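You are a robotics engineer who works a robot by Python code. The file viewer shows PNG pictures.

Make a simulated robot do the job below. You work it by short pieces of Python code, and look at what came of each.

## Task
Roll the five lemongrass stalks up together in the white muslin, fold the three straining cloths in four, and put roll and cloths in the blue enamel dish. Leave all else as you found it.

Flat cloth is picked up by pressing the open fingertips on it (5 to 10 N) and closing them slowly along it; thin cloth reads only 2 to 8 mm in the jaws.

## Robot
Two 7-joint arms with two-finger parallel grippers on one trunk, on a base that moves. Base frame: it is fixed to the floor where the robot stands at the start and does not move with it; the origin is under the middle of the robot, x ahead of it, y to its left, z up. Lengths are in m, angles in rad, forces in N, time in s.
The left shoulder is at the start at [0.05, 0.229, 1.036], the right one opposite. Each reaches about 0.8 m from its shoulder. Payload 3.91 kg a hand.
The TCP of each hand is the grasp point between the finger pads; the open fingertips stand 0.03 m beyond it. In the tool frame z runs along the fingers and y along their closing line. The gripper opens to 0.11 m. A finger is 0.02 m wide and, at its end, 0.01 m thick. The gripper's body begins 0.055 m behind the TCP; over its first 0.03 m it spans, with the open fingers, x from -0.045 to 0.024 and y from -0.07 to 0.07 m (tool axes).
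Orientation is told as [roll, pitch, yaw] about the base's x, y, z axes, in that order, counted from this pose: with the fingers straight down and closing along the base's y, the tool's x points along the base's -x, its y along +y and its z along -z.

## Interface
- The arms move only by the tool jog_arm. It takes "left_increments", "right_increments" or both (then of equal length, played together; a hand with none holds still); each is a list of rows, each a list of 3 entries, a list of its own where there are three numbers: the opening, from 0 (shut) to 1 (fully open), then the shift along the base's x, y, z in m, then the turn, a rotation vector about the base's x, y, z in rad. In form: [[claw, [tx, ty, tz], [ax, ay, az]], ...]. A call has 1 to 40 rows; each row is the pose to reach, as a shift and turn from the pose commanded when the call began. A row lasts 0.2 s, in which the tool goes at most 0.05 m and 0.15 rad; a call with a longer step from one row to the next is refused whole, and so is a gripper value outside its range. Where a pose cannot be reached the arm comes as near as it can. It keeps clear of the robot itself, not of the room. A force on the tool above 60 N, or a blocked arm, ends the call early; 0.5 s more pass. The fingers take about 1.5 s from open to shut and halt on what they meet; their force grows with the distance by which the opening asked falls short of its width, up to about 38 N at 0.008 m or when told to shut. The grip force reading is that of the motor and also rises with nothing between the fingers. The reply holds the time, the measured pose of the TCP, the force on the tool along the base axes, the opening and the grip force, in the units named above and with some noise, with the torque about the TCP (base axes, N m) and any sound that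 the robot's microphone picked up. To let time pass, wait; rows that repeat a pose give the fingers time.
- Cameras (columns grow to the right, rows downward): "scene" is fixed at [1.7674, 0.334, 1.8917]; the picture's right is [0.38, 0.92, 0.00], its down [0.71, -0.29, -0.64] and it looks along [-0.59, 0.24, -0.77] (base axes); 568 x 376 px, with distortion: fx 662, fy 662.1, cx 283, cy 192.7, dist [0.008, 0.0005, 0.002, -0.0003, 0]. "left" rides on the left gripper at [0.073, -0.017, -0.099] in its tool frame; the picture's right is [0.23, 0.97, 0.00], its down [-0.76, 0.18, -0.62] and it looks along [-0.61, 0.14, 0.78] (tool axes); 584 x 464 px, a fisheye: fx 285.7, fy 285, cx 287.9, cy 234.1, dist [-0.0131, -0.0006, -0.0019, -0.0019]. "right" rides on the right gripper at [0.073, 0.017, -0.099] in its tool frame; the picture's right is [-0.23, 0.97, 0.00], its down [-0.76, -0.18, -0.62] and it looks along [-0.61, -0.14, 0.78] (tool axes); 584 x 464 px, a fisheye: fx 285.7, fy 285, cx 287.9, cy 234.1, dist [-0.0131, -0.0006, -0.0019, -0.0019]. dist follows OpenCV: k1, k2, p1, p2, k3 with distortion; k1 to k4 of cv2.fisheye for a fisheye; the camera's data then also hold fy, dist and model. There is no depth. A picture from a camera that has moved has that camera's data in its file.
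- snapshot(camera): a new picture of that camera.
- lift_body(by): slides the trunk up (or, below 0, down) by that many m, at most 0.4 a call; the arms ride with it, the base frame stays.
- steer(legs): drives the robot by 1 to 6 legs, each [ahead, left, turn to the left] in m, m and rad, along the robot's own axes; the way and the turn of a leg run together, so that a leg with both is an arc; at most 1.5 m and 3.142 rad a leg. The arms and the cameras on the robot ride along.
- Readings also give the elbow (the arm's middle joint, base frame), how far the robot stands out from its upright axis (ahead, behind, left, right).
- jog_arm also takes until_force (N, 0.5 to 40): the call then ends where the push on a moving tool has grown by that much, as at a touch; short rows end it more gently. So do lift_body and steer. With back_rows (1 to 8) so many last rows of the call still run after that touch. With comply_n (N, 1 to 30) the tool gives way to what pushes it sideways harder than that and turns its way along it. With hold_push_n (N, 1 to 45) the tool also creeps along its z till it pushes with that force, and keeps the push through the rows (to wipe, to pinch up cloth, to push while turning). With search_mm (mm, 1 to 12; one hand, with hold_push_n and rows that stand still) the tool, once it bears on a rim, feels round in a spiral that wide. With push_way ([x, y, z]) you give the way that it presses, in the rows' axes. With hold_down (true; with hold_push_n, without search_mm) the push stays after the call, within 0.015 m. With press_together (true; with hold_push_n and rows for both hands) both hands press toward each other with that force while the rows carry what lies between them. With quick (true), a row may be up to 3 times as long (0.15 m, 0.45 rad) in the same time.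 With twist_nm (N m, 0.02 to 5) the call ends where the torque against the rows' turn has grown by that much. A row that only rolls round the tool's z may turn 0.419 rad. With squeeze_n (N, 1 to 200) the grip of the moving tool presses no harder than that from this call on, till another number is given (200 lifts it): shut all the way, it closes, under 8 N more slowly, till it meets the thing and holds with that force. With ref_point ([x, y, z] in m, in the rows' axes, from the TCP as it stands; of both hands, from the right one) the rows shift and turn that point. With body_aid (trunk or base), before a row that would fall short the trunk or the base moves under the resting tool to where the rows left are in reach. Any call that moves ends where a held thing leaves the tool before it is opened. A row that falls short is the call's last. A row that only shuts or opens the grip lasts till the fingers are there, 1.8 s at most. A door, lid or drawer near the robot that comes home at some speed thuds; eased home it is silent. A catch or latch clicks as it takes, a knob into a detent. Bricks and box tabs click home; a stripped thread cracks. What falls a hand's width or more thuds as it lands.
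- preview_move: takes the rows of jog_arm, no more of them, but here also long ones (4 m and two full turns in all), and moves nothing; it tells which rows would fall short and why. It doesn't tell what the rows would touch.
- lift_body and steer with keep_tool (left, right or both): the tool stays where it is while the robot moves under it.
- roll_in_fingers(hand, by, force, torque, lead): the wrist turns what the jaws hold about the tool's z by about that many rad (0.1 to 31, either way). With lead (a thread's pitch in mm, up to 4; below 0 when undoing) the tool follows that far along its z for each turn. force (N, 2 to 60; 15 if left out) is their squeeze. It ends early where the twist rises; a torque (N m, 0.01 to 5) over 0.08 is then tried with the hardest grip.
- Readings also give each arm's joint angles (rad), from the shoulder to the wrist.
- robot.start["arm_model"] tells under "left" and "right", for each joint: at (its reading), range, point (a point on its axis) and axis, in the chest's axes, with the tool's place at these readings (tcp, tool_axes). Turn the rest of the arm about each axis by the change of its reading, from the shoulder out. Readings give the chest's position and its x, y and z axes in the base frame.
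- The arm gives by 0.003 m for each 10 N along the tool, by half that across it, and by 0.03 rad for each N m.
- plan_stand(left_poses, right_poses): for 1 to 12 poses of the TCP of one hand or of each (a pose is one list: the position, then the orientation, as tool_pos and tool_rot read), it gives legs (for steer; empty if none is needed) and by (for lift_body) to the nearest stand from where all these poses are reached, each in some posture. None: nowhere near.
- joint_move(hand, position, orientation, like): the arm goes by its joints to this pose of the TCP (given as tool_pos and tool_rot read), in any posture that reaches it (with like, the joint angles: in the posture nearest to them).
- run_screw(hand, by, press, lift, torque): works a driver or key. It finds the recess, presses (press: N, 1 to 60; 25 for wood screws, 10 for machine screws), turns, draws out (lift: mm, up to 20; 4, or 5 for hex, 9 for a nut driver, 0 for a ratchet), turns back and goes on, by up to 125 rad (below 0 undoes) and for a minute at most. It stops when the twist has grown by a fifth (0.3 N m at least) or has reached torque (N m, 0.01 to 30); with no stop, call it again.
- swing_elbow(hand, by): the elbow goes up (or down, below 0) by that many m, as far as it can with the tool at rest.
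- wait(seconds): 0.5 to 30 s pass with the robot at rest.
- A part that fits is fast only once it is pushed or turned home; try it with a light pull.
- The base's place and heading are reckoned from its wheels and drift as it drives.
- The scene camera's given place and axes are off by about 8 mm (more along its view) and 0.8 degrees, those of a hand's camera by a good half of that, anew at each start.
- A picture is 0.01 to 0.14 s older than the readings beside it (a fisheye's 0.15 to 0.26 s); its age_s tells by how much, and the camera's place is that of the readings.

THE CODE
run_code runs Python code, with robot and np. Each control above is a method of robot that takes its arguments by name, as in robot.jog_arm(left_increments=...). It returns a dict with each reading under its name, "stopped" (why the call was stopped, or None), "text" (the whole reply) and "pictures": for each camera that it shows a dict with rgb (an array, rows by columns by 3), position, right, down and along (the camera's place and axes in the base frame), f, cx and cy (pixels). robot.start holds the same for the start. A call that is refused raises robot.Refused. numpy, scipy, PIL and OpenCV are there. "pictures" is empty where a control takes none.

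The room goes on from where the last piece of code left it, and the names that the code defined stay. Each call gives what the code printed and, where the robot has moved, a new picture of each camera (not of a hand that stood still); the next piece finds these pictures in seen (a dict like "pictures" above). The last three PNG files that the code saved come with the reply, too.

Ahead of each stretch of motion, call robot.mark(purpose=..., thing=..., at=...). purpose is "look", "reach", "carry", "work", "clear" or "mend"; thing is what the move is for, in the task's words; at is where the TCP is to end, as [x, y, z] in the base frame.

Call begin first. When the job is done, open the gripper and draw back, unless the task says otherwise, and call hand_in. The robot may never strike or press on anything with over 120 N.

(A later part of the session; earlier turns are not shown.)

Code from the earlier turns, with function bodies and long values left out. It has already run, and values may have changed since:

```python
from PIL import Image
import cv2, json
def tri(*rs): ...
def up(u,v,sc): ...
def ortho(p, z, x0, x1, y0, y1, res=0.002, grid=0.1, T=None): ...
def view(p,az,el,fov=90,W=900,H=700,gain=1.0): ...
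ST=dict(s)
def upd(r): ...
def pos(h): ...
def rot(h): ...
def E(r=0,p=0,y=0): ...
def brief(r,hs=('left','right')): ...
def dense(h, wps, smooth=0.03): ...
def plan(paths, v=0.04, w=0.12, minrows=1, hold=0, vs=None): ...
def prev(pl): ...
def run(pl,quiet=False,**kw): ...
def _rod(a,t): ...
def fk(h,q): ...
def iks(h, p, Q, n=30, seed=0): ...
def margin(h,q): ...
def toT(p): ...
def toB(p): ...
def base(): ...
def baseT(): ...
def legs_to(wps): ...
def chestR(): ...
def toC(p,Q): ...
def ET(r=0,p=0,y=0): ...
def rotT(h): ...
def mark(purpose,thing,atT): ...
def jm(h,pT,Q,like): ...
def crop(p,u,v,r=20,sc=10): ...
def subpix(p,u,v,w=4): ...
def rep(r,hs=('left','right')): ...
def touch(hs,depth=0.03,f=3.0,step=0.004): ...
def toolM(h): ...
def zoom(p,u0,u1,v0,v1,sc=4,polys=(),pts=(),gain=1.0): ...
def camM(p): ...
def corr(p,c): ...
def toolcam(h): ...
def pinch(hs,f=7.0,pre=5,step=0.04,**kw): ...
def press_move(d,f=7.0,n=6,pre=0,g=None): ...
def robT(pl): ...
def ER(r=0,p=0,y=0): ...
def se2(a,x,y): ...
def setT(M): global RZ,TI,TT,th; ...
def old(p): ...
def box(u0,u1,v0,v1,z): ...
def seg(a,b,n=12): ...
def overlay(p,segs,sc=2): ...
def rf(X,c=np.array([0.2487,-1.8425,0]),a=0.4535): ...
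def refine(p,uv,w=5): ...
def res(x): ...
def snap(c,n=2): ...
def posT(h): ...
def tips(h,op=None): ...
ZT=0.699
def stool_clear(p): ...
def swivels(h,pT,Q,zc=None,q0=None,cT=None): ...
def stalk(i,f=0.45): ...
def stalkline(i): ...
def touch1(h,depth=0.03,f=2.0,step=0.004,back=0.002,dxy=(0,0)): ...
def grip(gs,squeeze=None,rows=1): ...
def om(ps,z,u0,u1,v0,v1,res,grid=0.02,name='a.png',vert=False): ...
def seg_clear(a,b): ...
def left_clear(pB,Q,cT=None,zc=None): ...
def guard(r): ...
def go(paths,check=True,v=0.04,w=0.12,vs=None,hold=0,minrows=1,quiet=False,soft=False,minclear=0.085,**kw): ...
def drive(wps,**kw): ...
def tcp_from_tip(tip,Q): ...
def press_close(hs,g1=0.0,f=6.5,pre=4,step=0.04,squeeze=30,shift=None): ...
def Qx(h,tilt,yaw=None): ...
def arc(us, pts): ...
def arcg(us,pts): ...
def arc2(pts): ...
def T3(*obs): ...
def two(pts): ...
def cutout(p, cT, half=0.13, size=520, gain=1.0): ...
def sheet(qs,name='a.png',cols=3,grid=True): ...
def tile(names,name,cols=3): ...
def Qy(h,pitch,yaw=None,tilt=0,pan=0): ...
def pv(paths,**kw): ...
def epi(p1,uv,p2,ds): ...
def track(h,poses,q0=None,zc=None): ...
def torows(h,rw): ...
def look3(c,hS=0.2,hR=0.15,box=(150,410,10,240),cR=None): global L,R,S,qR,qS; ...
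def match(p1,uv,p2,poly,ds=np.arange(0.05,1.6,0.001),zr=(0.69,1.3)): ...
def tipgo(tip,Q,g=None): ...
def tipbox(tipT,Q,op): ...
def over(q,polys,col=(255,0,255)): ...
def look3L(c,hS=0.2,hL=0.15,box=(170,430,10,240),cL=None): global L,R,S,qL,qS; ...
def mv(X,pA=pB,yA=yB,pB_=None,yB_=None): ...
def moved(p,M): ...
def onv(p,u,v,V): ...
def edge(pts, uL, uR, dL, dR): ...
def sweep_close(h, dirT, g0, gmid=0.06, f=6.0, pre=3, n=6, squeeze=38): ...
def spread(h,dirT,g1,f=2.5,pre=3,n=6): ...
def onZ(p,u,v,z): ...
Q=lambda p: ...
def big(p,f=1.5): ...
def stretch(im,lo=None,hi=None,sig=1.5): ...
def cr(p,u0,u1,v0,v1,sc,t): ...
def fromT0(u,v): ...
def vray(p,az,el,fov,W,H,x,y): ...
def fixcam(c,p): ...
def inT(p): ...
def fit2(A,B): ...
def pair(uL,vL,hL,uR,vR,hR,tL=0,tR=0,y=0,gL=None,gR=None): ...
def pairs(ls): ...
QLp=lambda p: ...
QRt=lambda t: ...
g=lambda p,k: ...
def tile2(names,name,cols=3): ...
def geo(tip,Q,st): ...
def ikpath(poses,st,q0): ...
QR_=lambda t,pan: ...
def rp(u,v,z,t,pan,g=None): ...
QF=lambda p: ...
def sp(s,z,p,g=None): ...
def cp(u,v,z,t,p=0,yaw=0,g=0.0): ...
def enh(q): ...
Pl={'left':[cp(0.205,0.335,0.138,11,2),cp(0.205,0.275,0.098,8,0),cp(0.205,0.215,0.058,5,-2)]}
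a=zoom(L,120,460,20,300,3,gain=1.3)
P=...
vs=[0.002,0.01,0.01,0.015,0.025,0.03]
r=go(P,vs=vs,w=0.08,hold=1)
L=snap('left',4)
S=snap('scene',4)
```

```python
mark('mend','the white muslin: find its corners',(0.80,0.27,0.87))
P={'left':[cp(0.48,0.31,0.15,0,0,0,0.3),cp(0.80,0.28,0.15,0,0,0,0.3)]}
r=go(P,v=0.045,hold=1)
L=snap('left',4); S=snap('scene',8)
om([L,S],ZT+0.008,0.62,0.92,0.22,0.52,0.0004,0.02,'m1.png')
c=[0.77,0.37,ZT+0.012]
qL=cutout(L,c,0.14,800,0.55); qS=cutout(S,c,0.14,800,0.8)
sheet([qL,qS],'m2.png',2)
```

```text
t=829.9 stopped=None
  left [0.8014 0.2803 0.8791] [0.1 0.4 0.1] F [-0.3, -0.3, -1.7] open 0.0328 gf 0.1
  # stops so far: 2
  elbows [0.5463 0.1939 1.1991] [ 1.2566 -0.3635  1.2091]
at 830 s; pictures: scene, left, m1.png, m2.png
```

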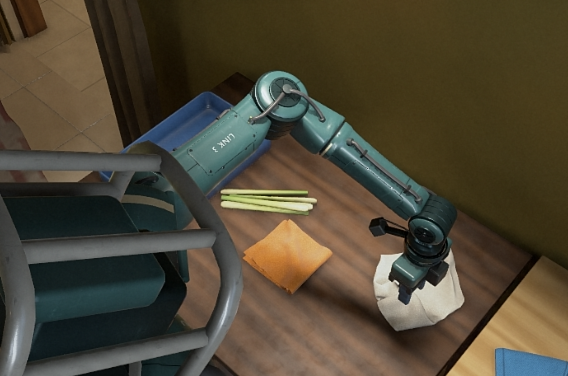

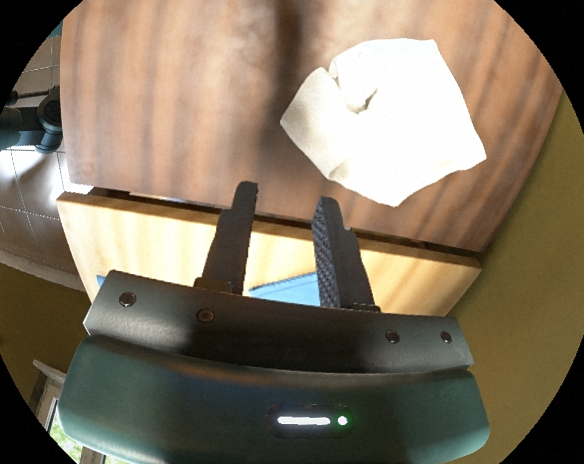

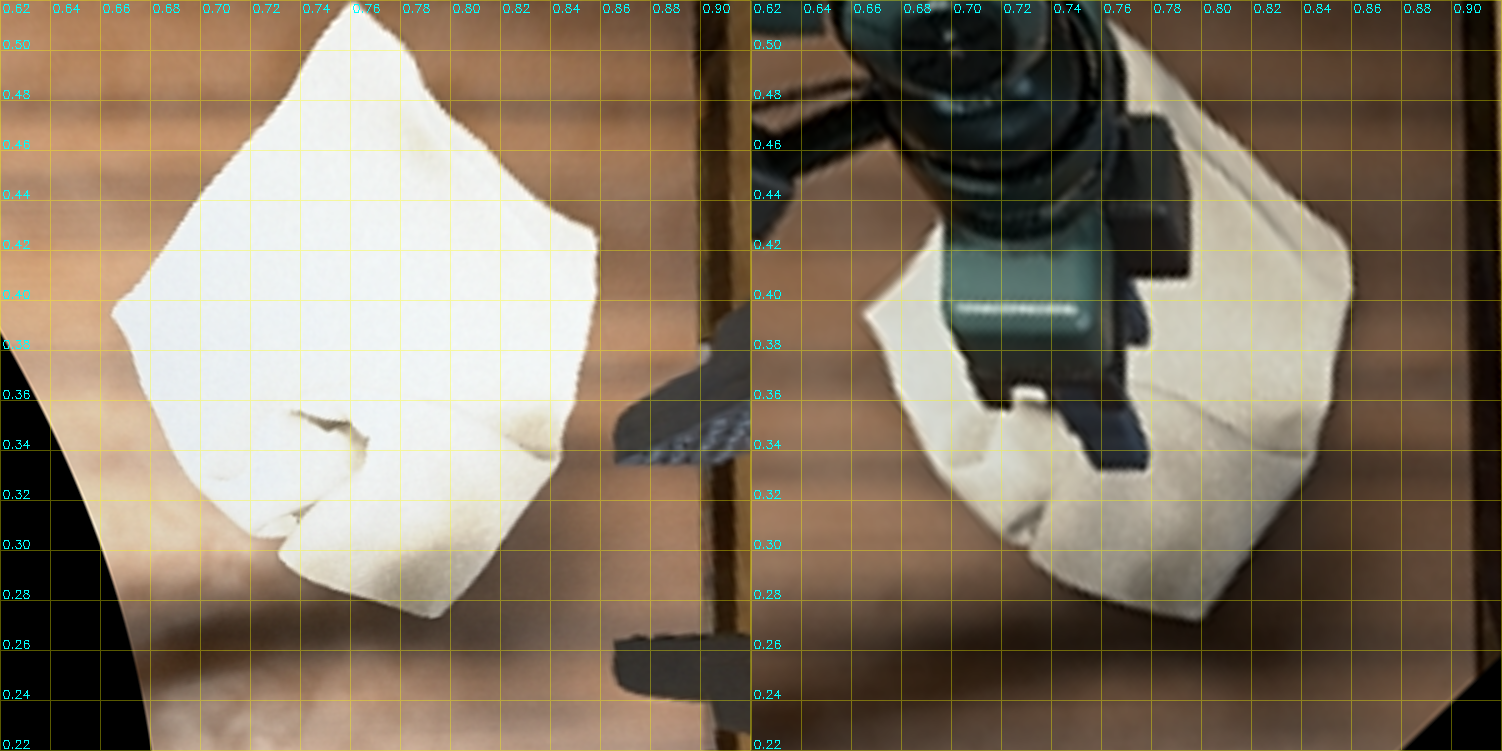

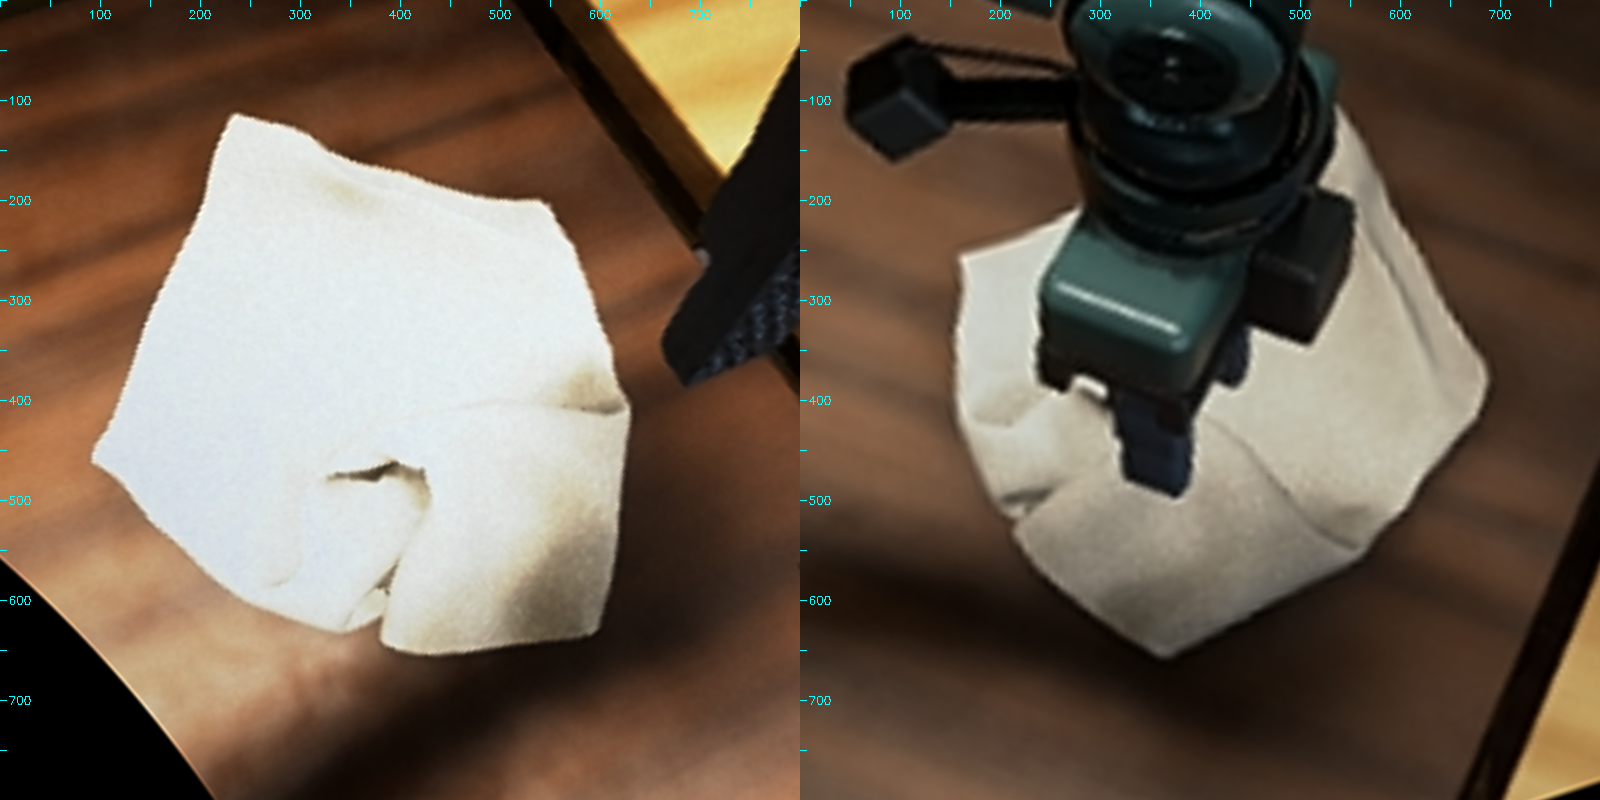

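```python
mark('mend','the white muslin: lift it so the corners hang out',(0.775,0.32,0.735))
r=go({'left':[cp(0.778,0.315,0.06,0,0,0,0.33),cp(0.775,0.32,0.012,0,0,0,0.33)]},vs=[0.035,0.014])
r=press_close(['left'],pre=3,step=0.05,squeeze=38)
P={'left':[cp(0.778,0.33,0.08,0,0,0),cp(0.80,0.33,0.22,4,0,-8),cp(0.90,0.20,0.36,8,0,-36)]}
pv(P)
r=go(P,vs=[0.025,0.035,0.04],hold=1)
L=snap('left',3); S=snap('scene',4)
Image.fromarray(cv2.resize(L['rgb'],None,fx=2,fy=2,interpolation=cv2.INTER_CUBIC)).save('m1.png')
```

```text
t=831.8 stopped=None
  left [0.7746 0.3198 0.7408] [ 0.1 -0.2  0. ] F [0.0, 0.0, -0.8] open 0.0358 gf 0.1
  # stops so far: 2
  elbows [0.5795 0.1834 1.116 ] [ 1.2566 -0.3635  1.2091]
t=840.1 stopped=None
  left [0.7753 0.3217 0.7367] [ 0.3 -0.1 -0.1] F [-0.4, 0.3, 6.3] open 0.0073 gf 9.2
  # stops so far: 2
12 rows; clear 0.3710226504213667 | every row is in reach
t=843.3 stopped=None
  left [0.8987 0.1934 1.0844] [  6.2   4.6 -35.7] F [-0.3, -0.1, -1.8] open 0.0028 gf 38.1
  # stops so far: 2
  elbows [0.5994 0.1801 1.2949] [ 1.2564 -0.3635  1.2099]
at 845 s; pictures: scene, left, m1.png
```

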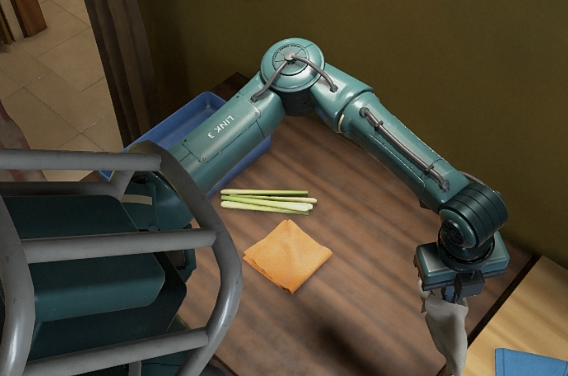

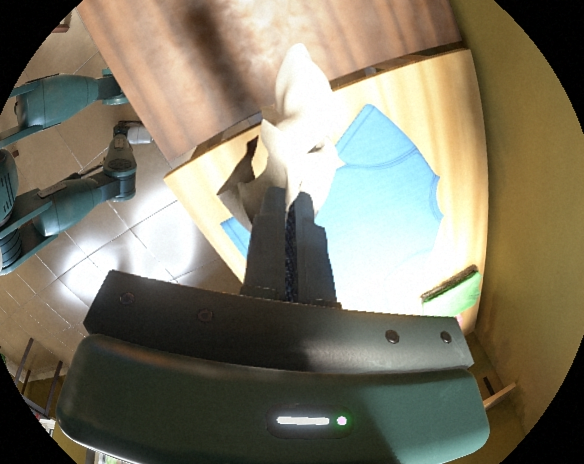

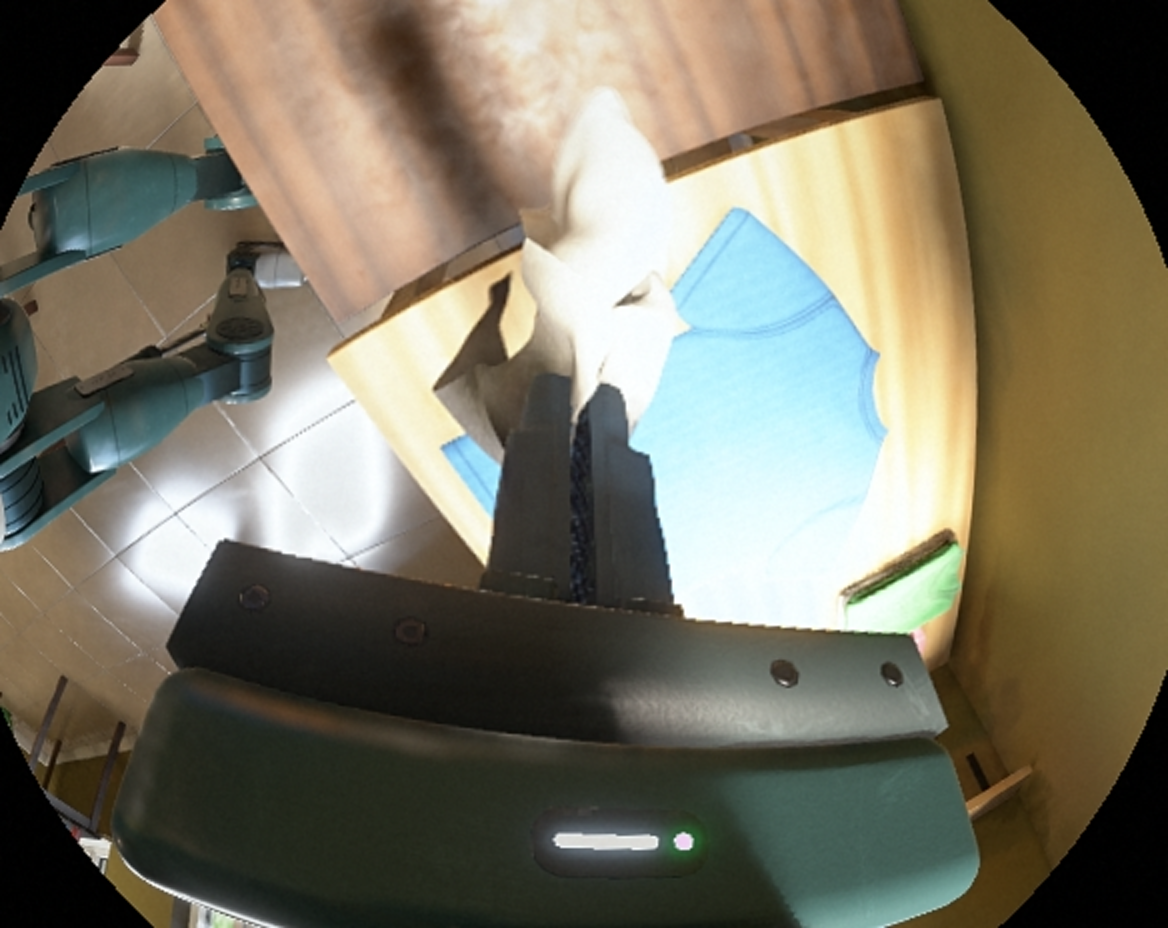

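```python
r=drive([(0.748,-0.302,90)])
r=upd(robot.lift_body(by=-0.06)); guard(r); rep(r)
L=snap('left',3); S=snap('scene',6); R=snap('right',3)
c=posT('left')-[0,0,0.15]
qs=[cutout(S,c,0.16,620,0.9),cutout(L,c,0.12,620,0.7),cutout(R,c,0.18,620,0.7)]
sheet(qs,'m1.png',3)
om([L,S,R],ZT+0.006,0.25,0.95,0.0,0.5,0.0011,0.05,'m2.png')
```

```text
legs [[-0.002, -0.021, 0.627]]
t=847.1 stopped=None
  left [0.7418 0.5148 1.084 ] [ 6.3  4.5 36.2] F [-0.4, -0.5, -1.5] open 0.0028 gf 37.9 elb [0.661, 0.2264, 1.295]
  right [1.0829 0.6773 1.0046] [   0.3   -0.1 -149.7] F [0.6, -0.8, -0.1] open 0.0328 gf 0.0 elb [1.383, 0.681, 1.21]
  # stops so far: 2
base (array([ 0.7488, -0.2976]), np.float64(89.86862143684085)) [0.54, 0.3, 0.45, 0.53]
t=848.8 stopped=None
  left [0.6007 0.1916 1.0247] [6.3 4.5 0.4] F [-0.2, -0.4, -1.6] open 0.0028 gf 38.0
  right [0.968  0.1247 0.9466] [  0.2  -0.1 174.4] F [0.7, -0.6, 0.2] open 0.0328 gf 0.1
  # stops so far: 2
at 849 s; pictures: scene, right, left, m1.png, m2.png
```

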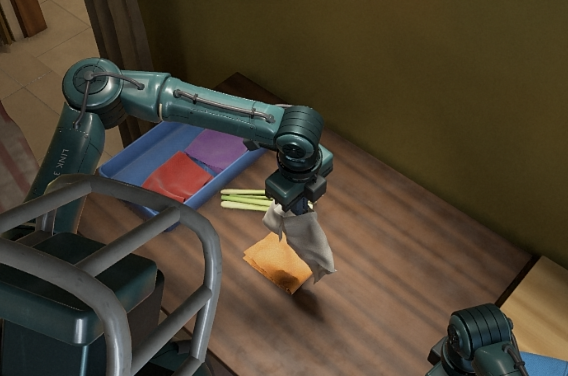

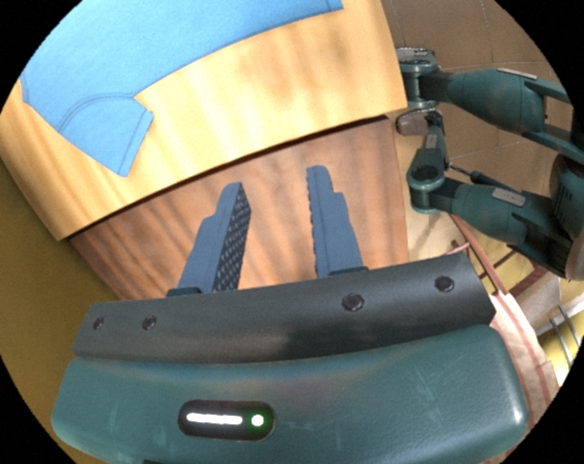

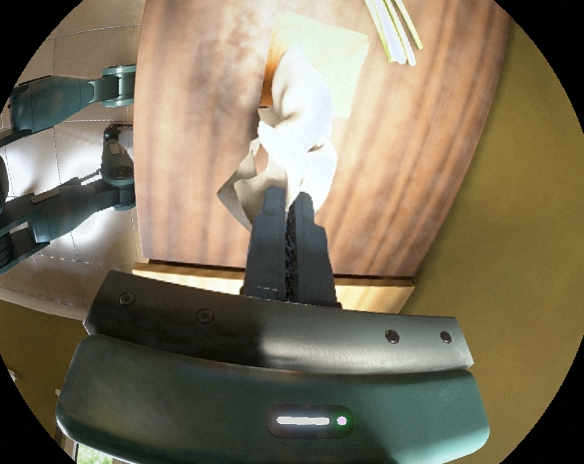

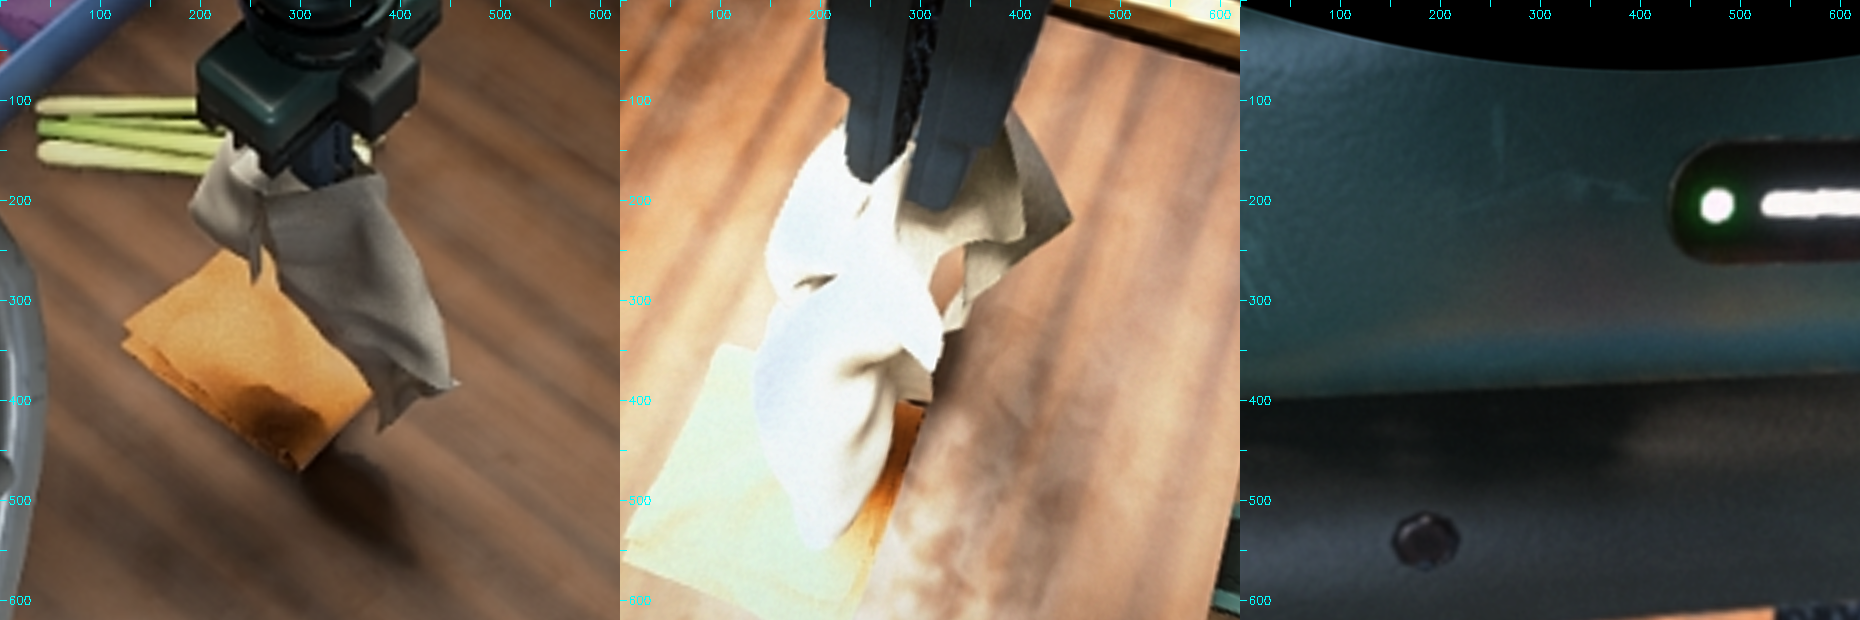

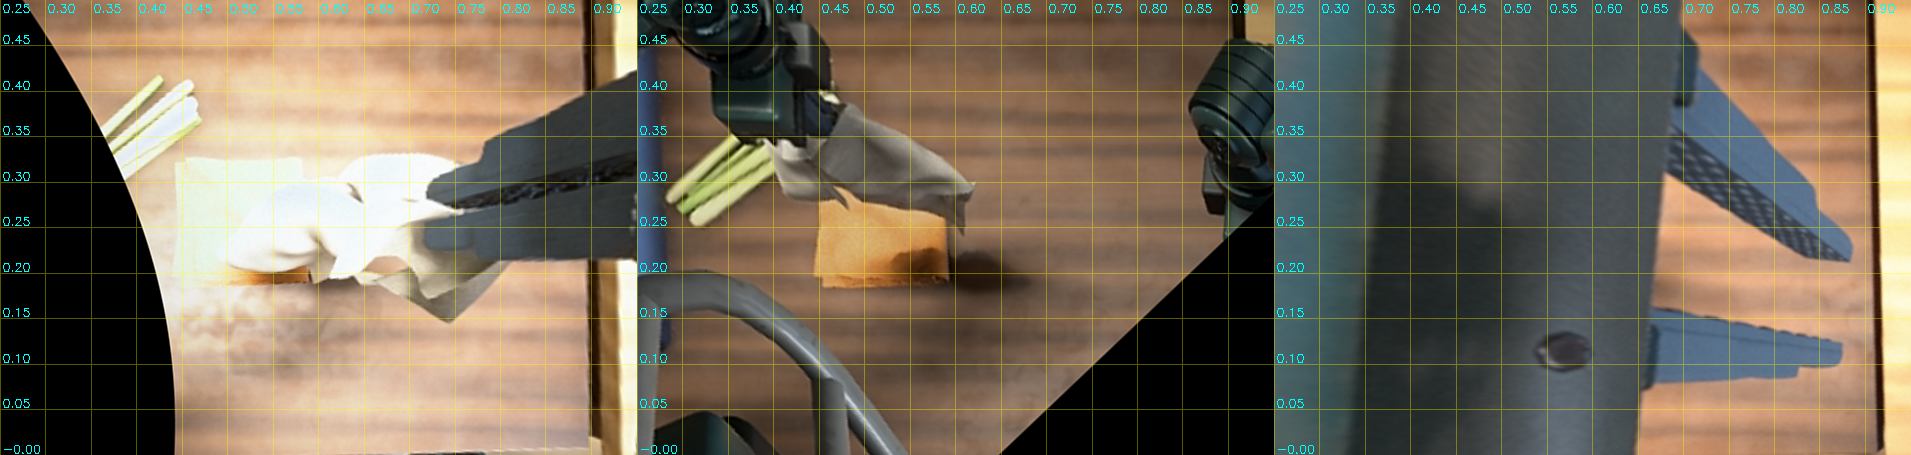

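```python
mark('mend','the white muslin: trail its corners on the table',(0.72,0.30,0.80))
P={'left':[cp(0.68,0.11,0.275,4,0),cp(0.72,0.07,0.235,0,0),cp(0.72,0.125,0.185,0,0),cp(0.72,0.22,0.125,2,0),cp(0.72,0.30,0.075,5,0)]}
pv(P,v=0.025)
r=go(P,v=0.025,hold=1)
L=snap('left',3); S=snap('scene',6); R=snap('right',3)
om([L,S],ZT+0.004,0.60,0.88,0.04,0.36,0.0004,0.02,'m2.png')
c=[0.73,0.19,ZT+0.02]
sheet([cutout(S,c,0.15,800,0.9),cutout(L,c,0.15,800,0.6)],'m1.png',2)
```

```text
20 rows; clear 0.20112567374877466 | every row is in reach
t=854.0 stopped=None
  left [0.7201 0.2972 0.8029] [ 4.9  0.  -0. ] F [0.0, -0.5, -1.3] open 0.0028 gf 37.6
  # stops so far: 2
  elbows [0.5426 0.057  1.086 ] [ 1.2174 -0.0504  1.1498]
at 854 s; pictures: scene, left, m2.png, m1.png
```

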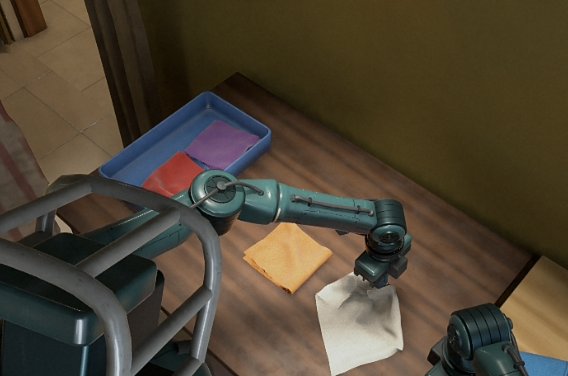

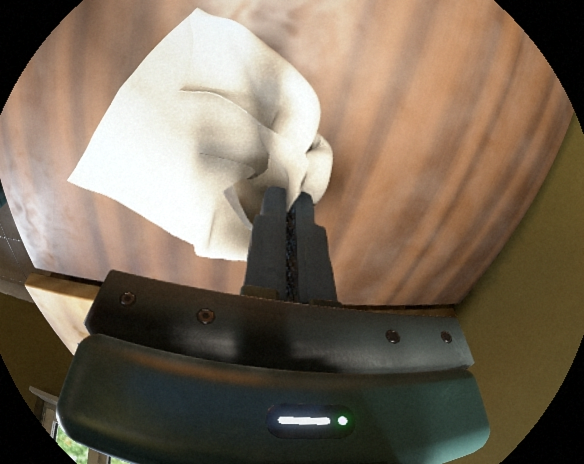

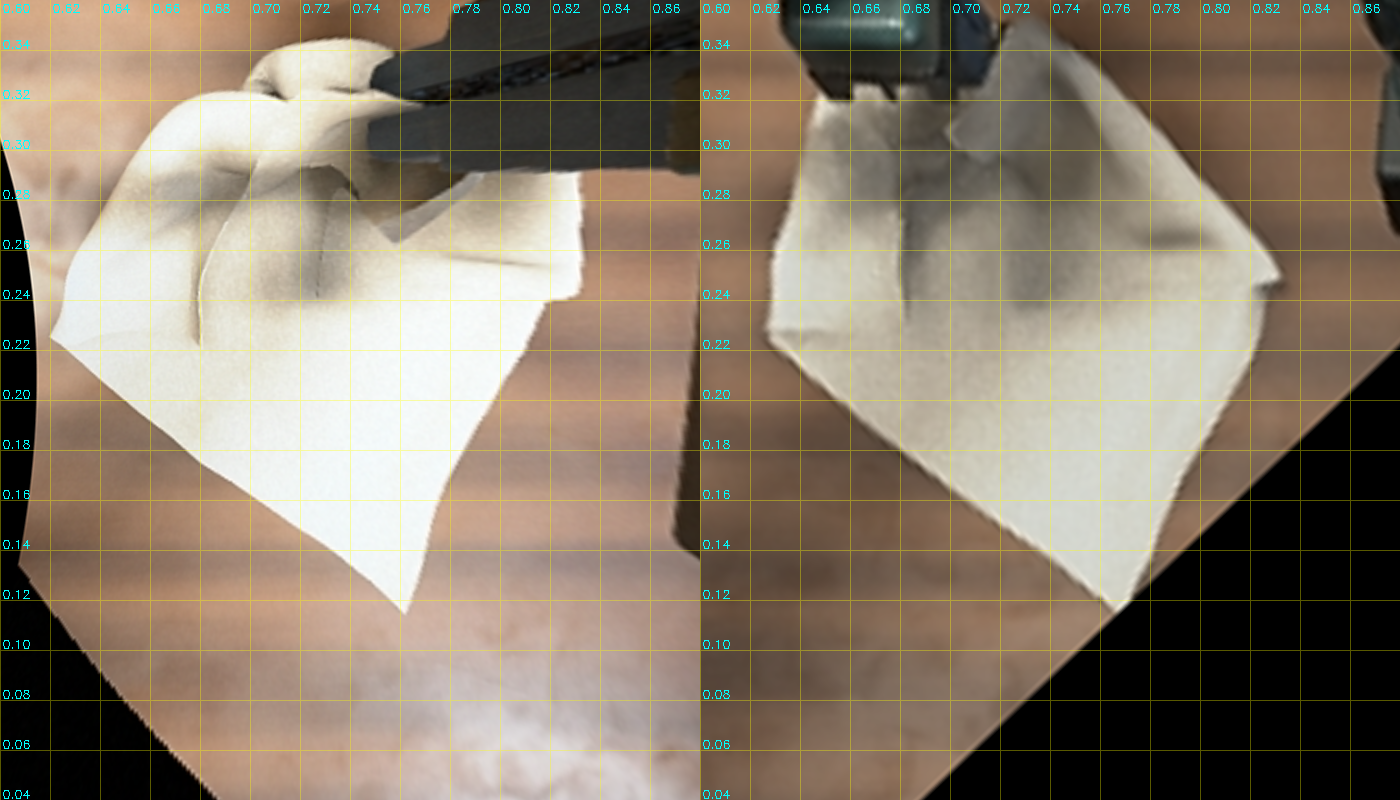

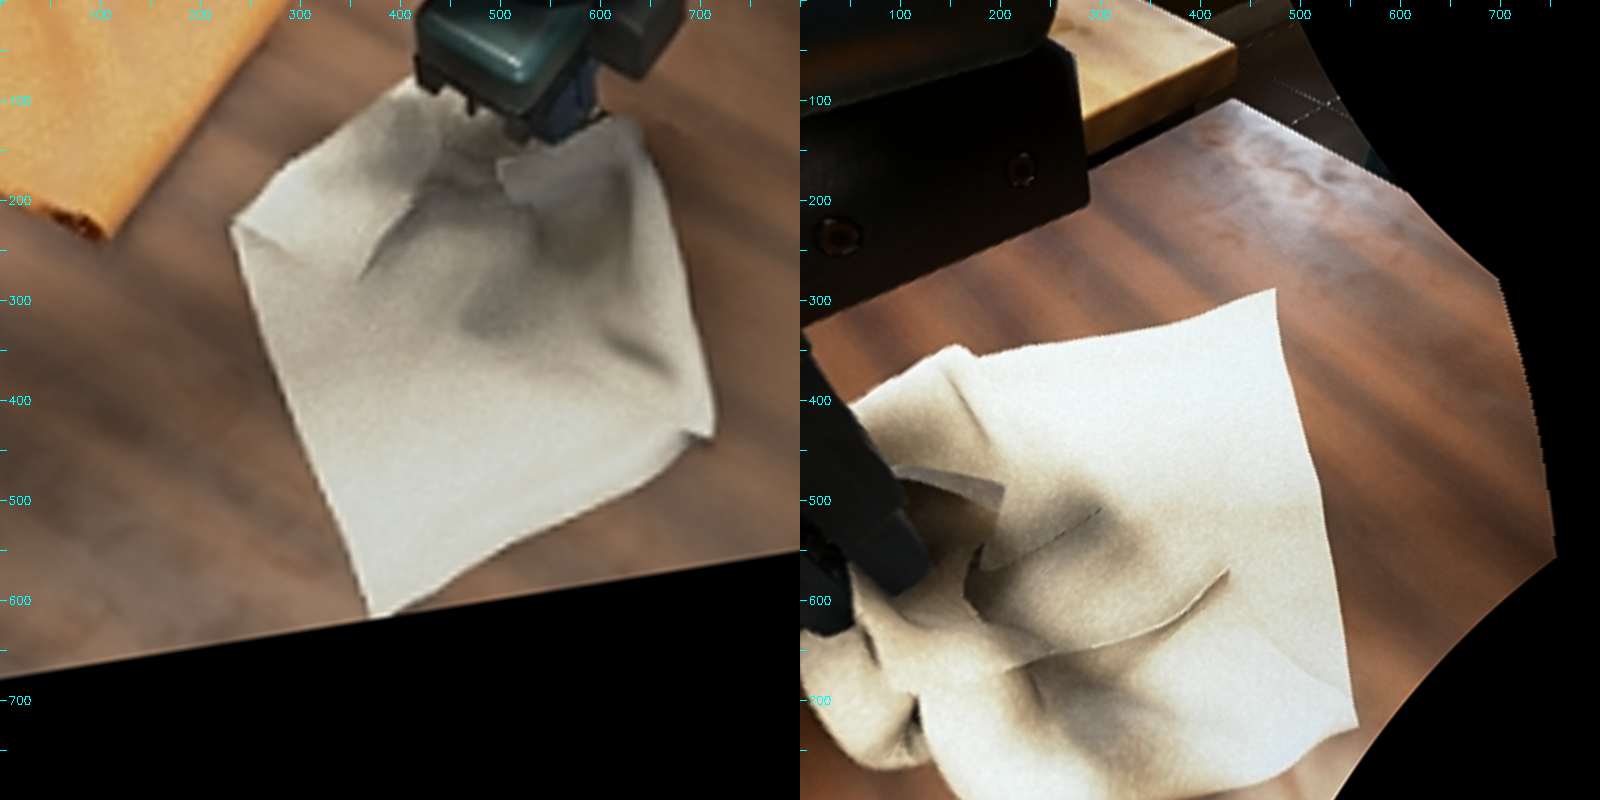

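```python
mark('mend','the white muslin: take two neighbouring corners',(0.758,0.147,0.731))
QR1=ET(y=142)
P={'left':[cp(0.722,0.325,0.045,6,0,0,0.0),cp(0.722,0.335,0.028,6,0,0,0.0)],'right':[((0.90,0.125,0.88),ET(y=163),0.3),((0.86,0.125,0.85),ET(y=156),0.3)]}
r=go(P,v=0.04,quiet=True)
r=grip({'left':0.25})
P={'left':[cp(0.715,0.335,0.075,5,0,0,0.3),cp(0.655,0.27,0.075,0,0,0,0.3)],'right':[((0.81,0.135,0.81),ET(y=148),0.3),((0.765,0.143,0.775),QR1,0.3)]}
r=go(P,v=0.025,hold=1)
L=snap('left',3); S=snap('scene',4); R=snap('right',3)
om([L,R],ZT+0.004,0.60,0.86,0.08,0.34,0.0003,0.01,'m2.png')
c=[0.68,0.24,ZT+0.01]
sheet([cutout(L,c,0.08,700,0.55),cutout(R,c,0.08,700,0.55)],'m1.png',2)
```

```text
NOT RUN: left hand would fall short: row 4, 5 (row 4: the arm is stretched; short by 0.012 m and 0.0 rad; the last pose is in reach with the trunk moved by -0.05 m; with body_aid the robot looks for a place from which the rows are in reach)
Traceback (most recent call last):
  File "code291", line 4, in <module>
    r=go(P,v=0.04,quiet=True)
  File "code56", line 32, in go
    print('NOT RUN:',t); raise RuntimeError('preview')
                         ^^^^^^^^^^^^^^^^^^^^^^^^^^^^^
RuntimeError: preview
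at 854 s; pictures: scene
```

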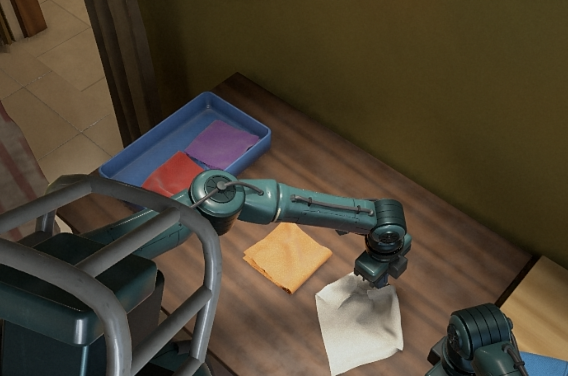

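```python
P={'left':[cp(0.722,0.325,0.045,13,0,0,0.0),cp(0.722,0.335,0.028,18,0,0,0.0)],'right':[((0.90,0.125,0.88),ET(y=163),0.3),((0.86,0.125,0.85),ET(y=156),0.3)]}
r=go(P,v=0.04,quiet=True)
r=grip({'left':0.25})
P={'left':[cp(0.715,0.325,0.075,14,0,0,0.3),cp(0.655,0.265,0.075,0,0,0,0.3)],'right':[((0.81,0.135,0.81),ET(y=148),0.3),((0.768,0.141,0.775),QR1,0.3)]}
r=go(P,v=0.025,hold=1)
L=snap('left',3); S=snap('scene',4); R=snap('right',3)
om([L,R],ZT+0.004,0.60,0.86,0.08,0.34,0.0003,0.01,'m2.png')
c=[0.68,0.24,ZT+0.01]
sheet([cutout(L,c,0.08,700,0.55),cutout(R,c,0.08,700,0.55)],'m1.png',2)
```

```text
t=860.6 stopped=None
  left [0.7221 0.3255 0.7556] [18.1  0.1 -0.1] F [-0.2, -0.4, -1.4] open 0.0277 gf 0.1
  # stops so far: 2
t=862.6 stopped=None
  left [0.6549 0.2651 0.8046] [-0.2  0.   0.1] F [-0.1, -0.1, -1.5] open 0.0322 gf 0.0
  right [0.7682 0.1409 0.7747] [ -0.1   0.4 142.1] F [0.7, -0.4, 0.1] open 0.0328 gf 0.1
  # stops so far: 2
  elbows [0.4689 0.0561 1.1021] [1.0416 0.0409 1.05  ]
at 863 s; pictures: scene, right, left, m2.png, m1.png
```

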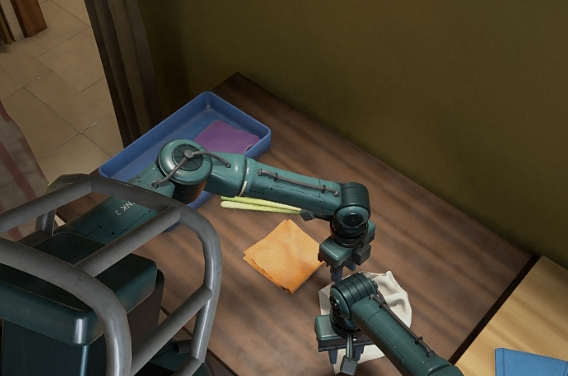

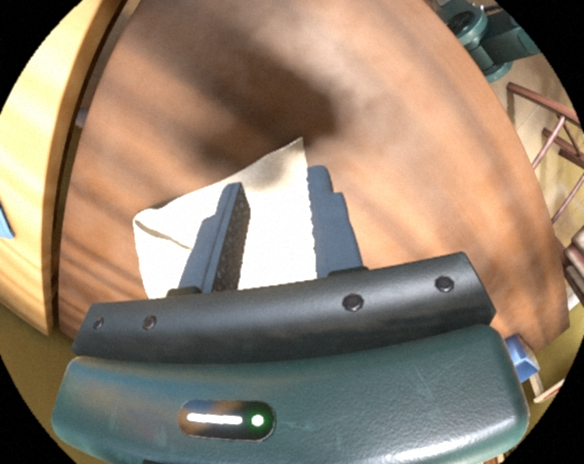

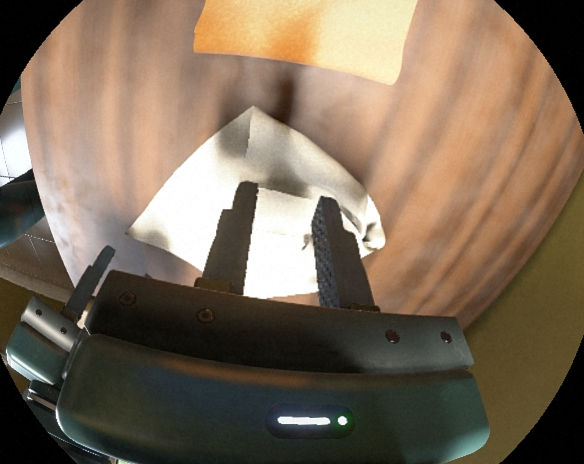

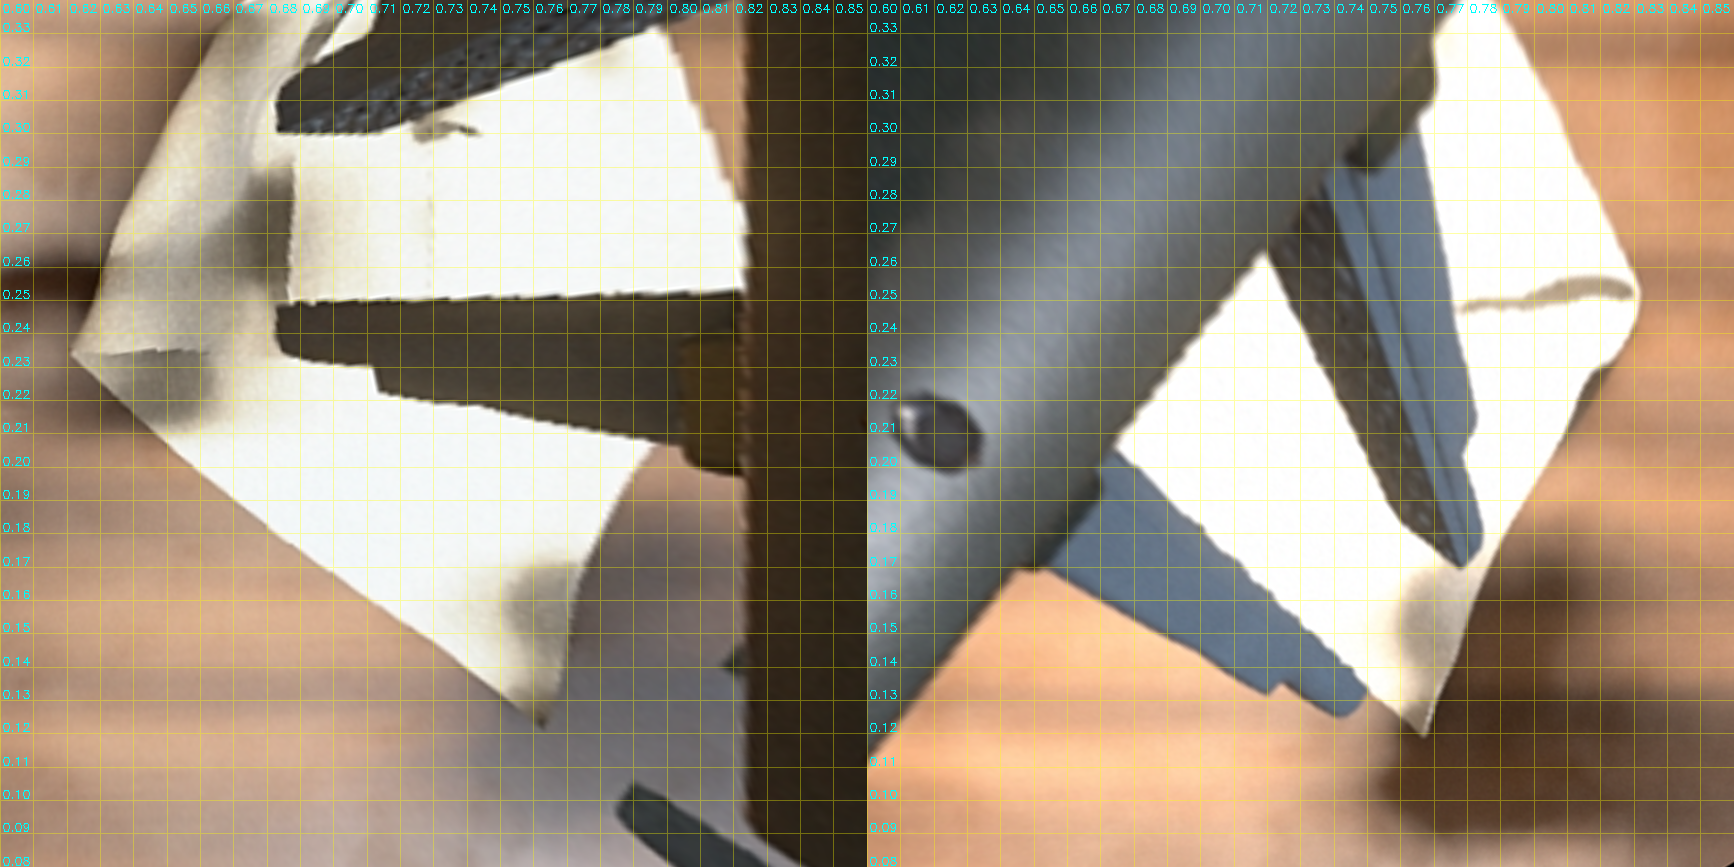

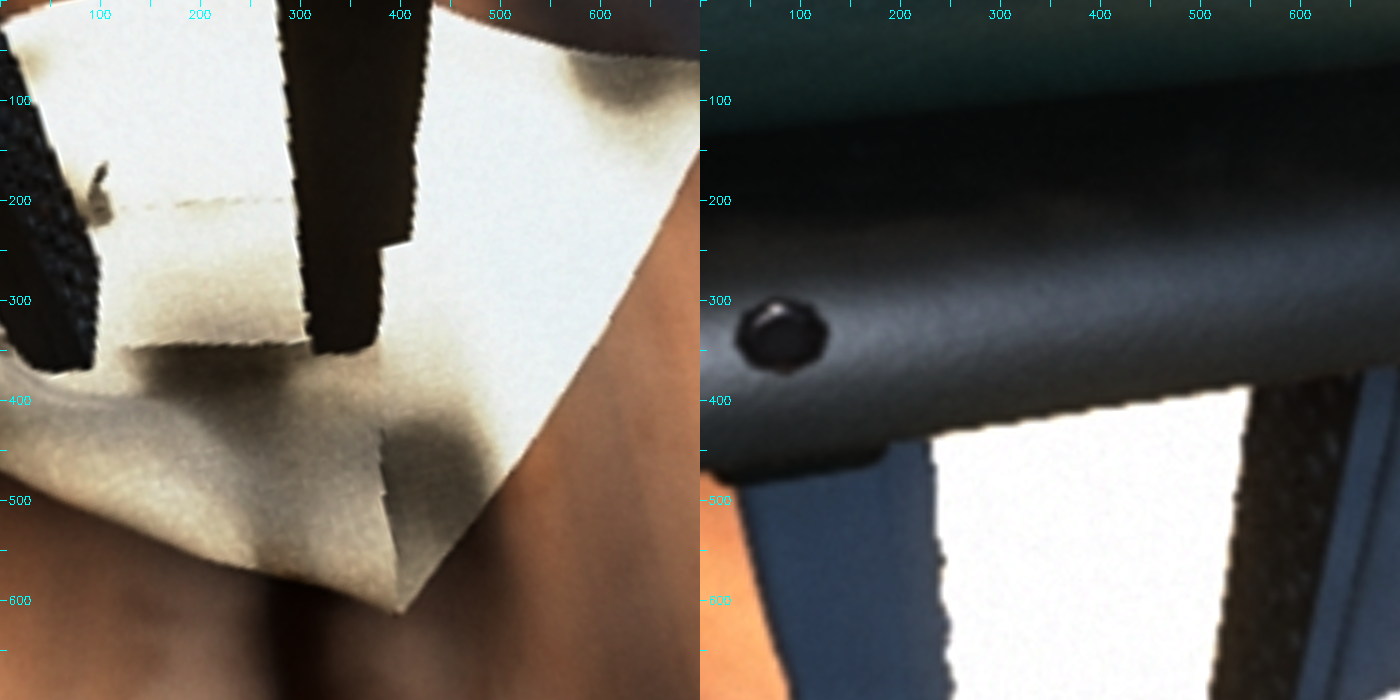

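```python
P={'left':[cp(0.669,0.261,0.035,0,0,0,0.26),cp(0.669,0.261,0.0095,0,0,0,0.26)],'right':[((0.783,0.13,0.778),QR1,0.3),((0.785,0.128,0.778),QR1,0.3)]}
r=go(P,vs=[0.02,0.012])
r=press_close(['left'],pre=3,step=0.05,f=5.0,squeeze=38)
P={'left':[cp(0.663,0.258,0.035,0,0,8),cp(0.635,0.245,0.07,0,0,55),cp(0.615,0.235,0.085,0,0,100)],'right':[(None,None,0.3),((0.78,0.134,0.776),QR1,0.3),((0.762,0.15,0.772),QR1,0.3)]}
r=go(P,v=0.02,w=0.14,hold=1)
L=snap('left',3); S=snap('scene',4); R=snap('right',3)
om([S,R],ZT+0.003,0.58,0.86,0.08,0.36,0.0003,0.01,'m2.png')
Image.fromarray(cv2.resize(L['rgb'],None,fx=2,fy=2,interpolation=cv2.INTER_CUBIC)).save('m1.png')
```

```text
t=864.4 stopped=None
  left [0.669  0.2613 0.7383] [0.3 0.1 0.1] F [-0.2, -0.2, -1.4] open 0.0263 gf 0.1
  right [0.7848 0.1279 0.7776] [ -0.2  -0.1 141.7] F [0.5, -0.5, 0.3] open 0.0328 gf 0.1
  # stops so far: 2
  elbows [0.4999 0.0508 1.0619] [1.0623 0.0357 1.052 ]
t=867.4 stopped=None
  left [0.6701 0.2615 0.735 ] [ 0.3 -0.4  0.2] F [0.7, -1.2, 5.2] open 0.002 gf 37.6
  # stops so far: 2
t=870.7 stopped=None
  left [0.6134 0.2346 0.8108] [ -0.3   0.3 100.1] F [-0.2, -0.3, -1.4] open 0.002 gf 38.2
  right [0.7617 0.1506 0.7721] [  0.3  -0.1 142.2] F [0.7, -0.5, 0.2] open 0.0328 gf 0.0
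  # stops so far: 2
  elbows [0.4152 0.0428 1.121 ] [1.0335 0.0417 1.0493]
at 871 s; pictures: scene, right, left, m2.png, m1.png
```

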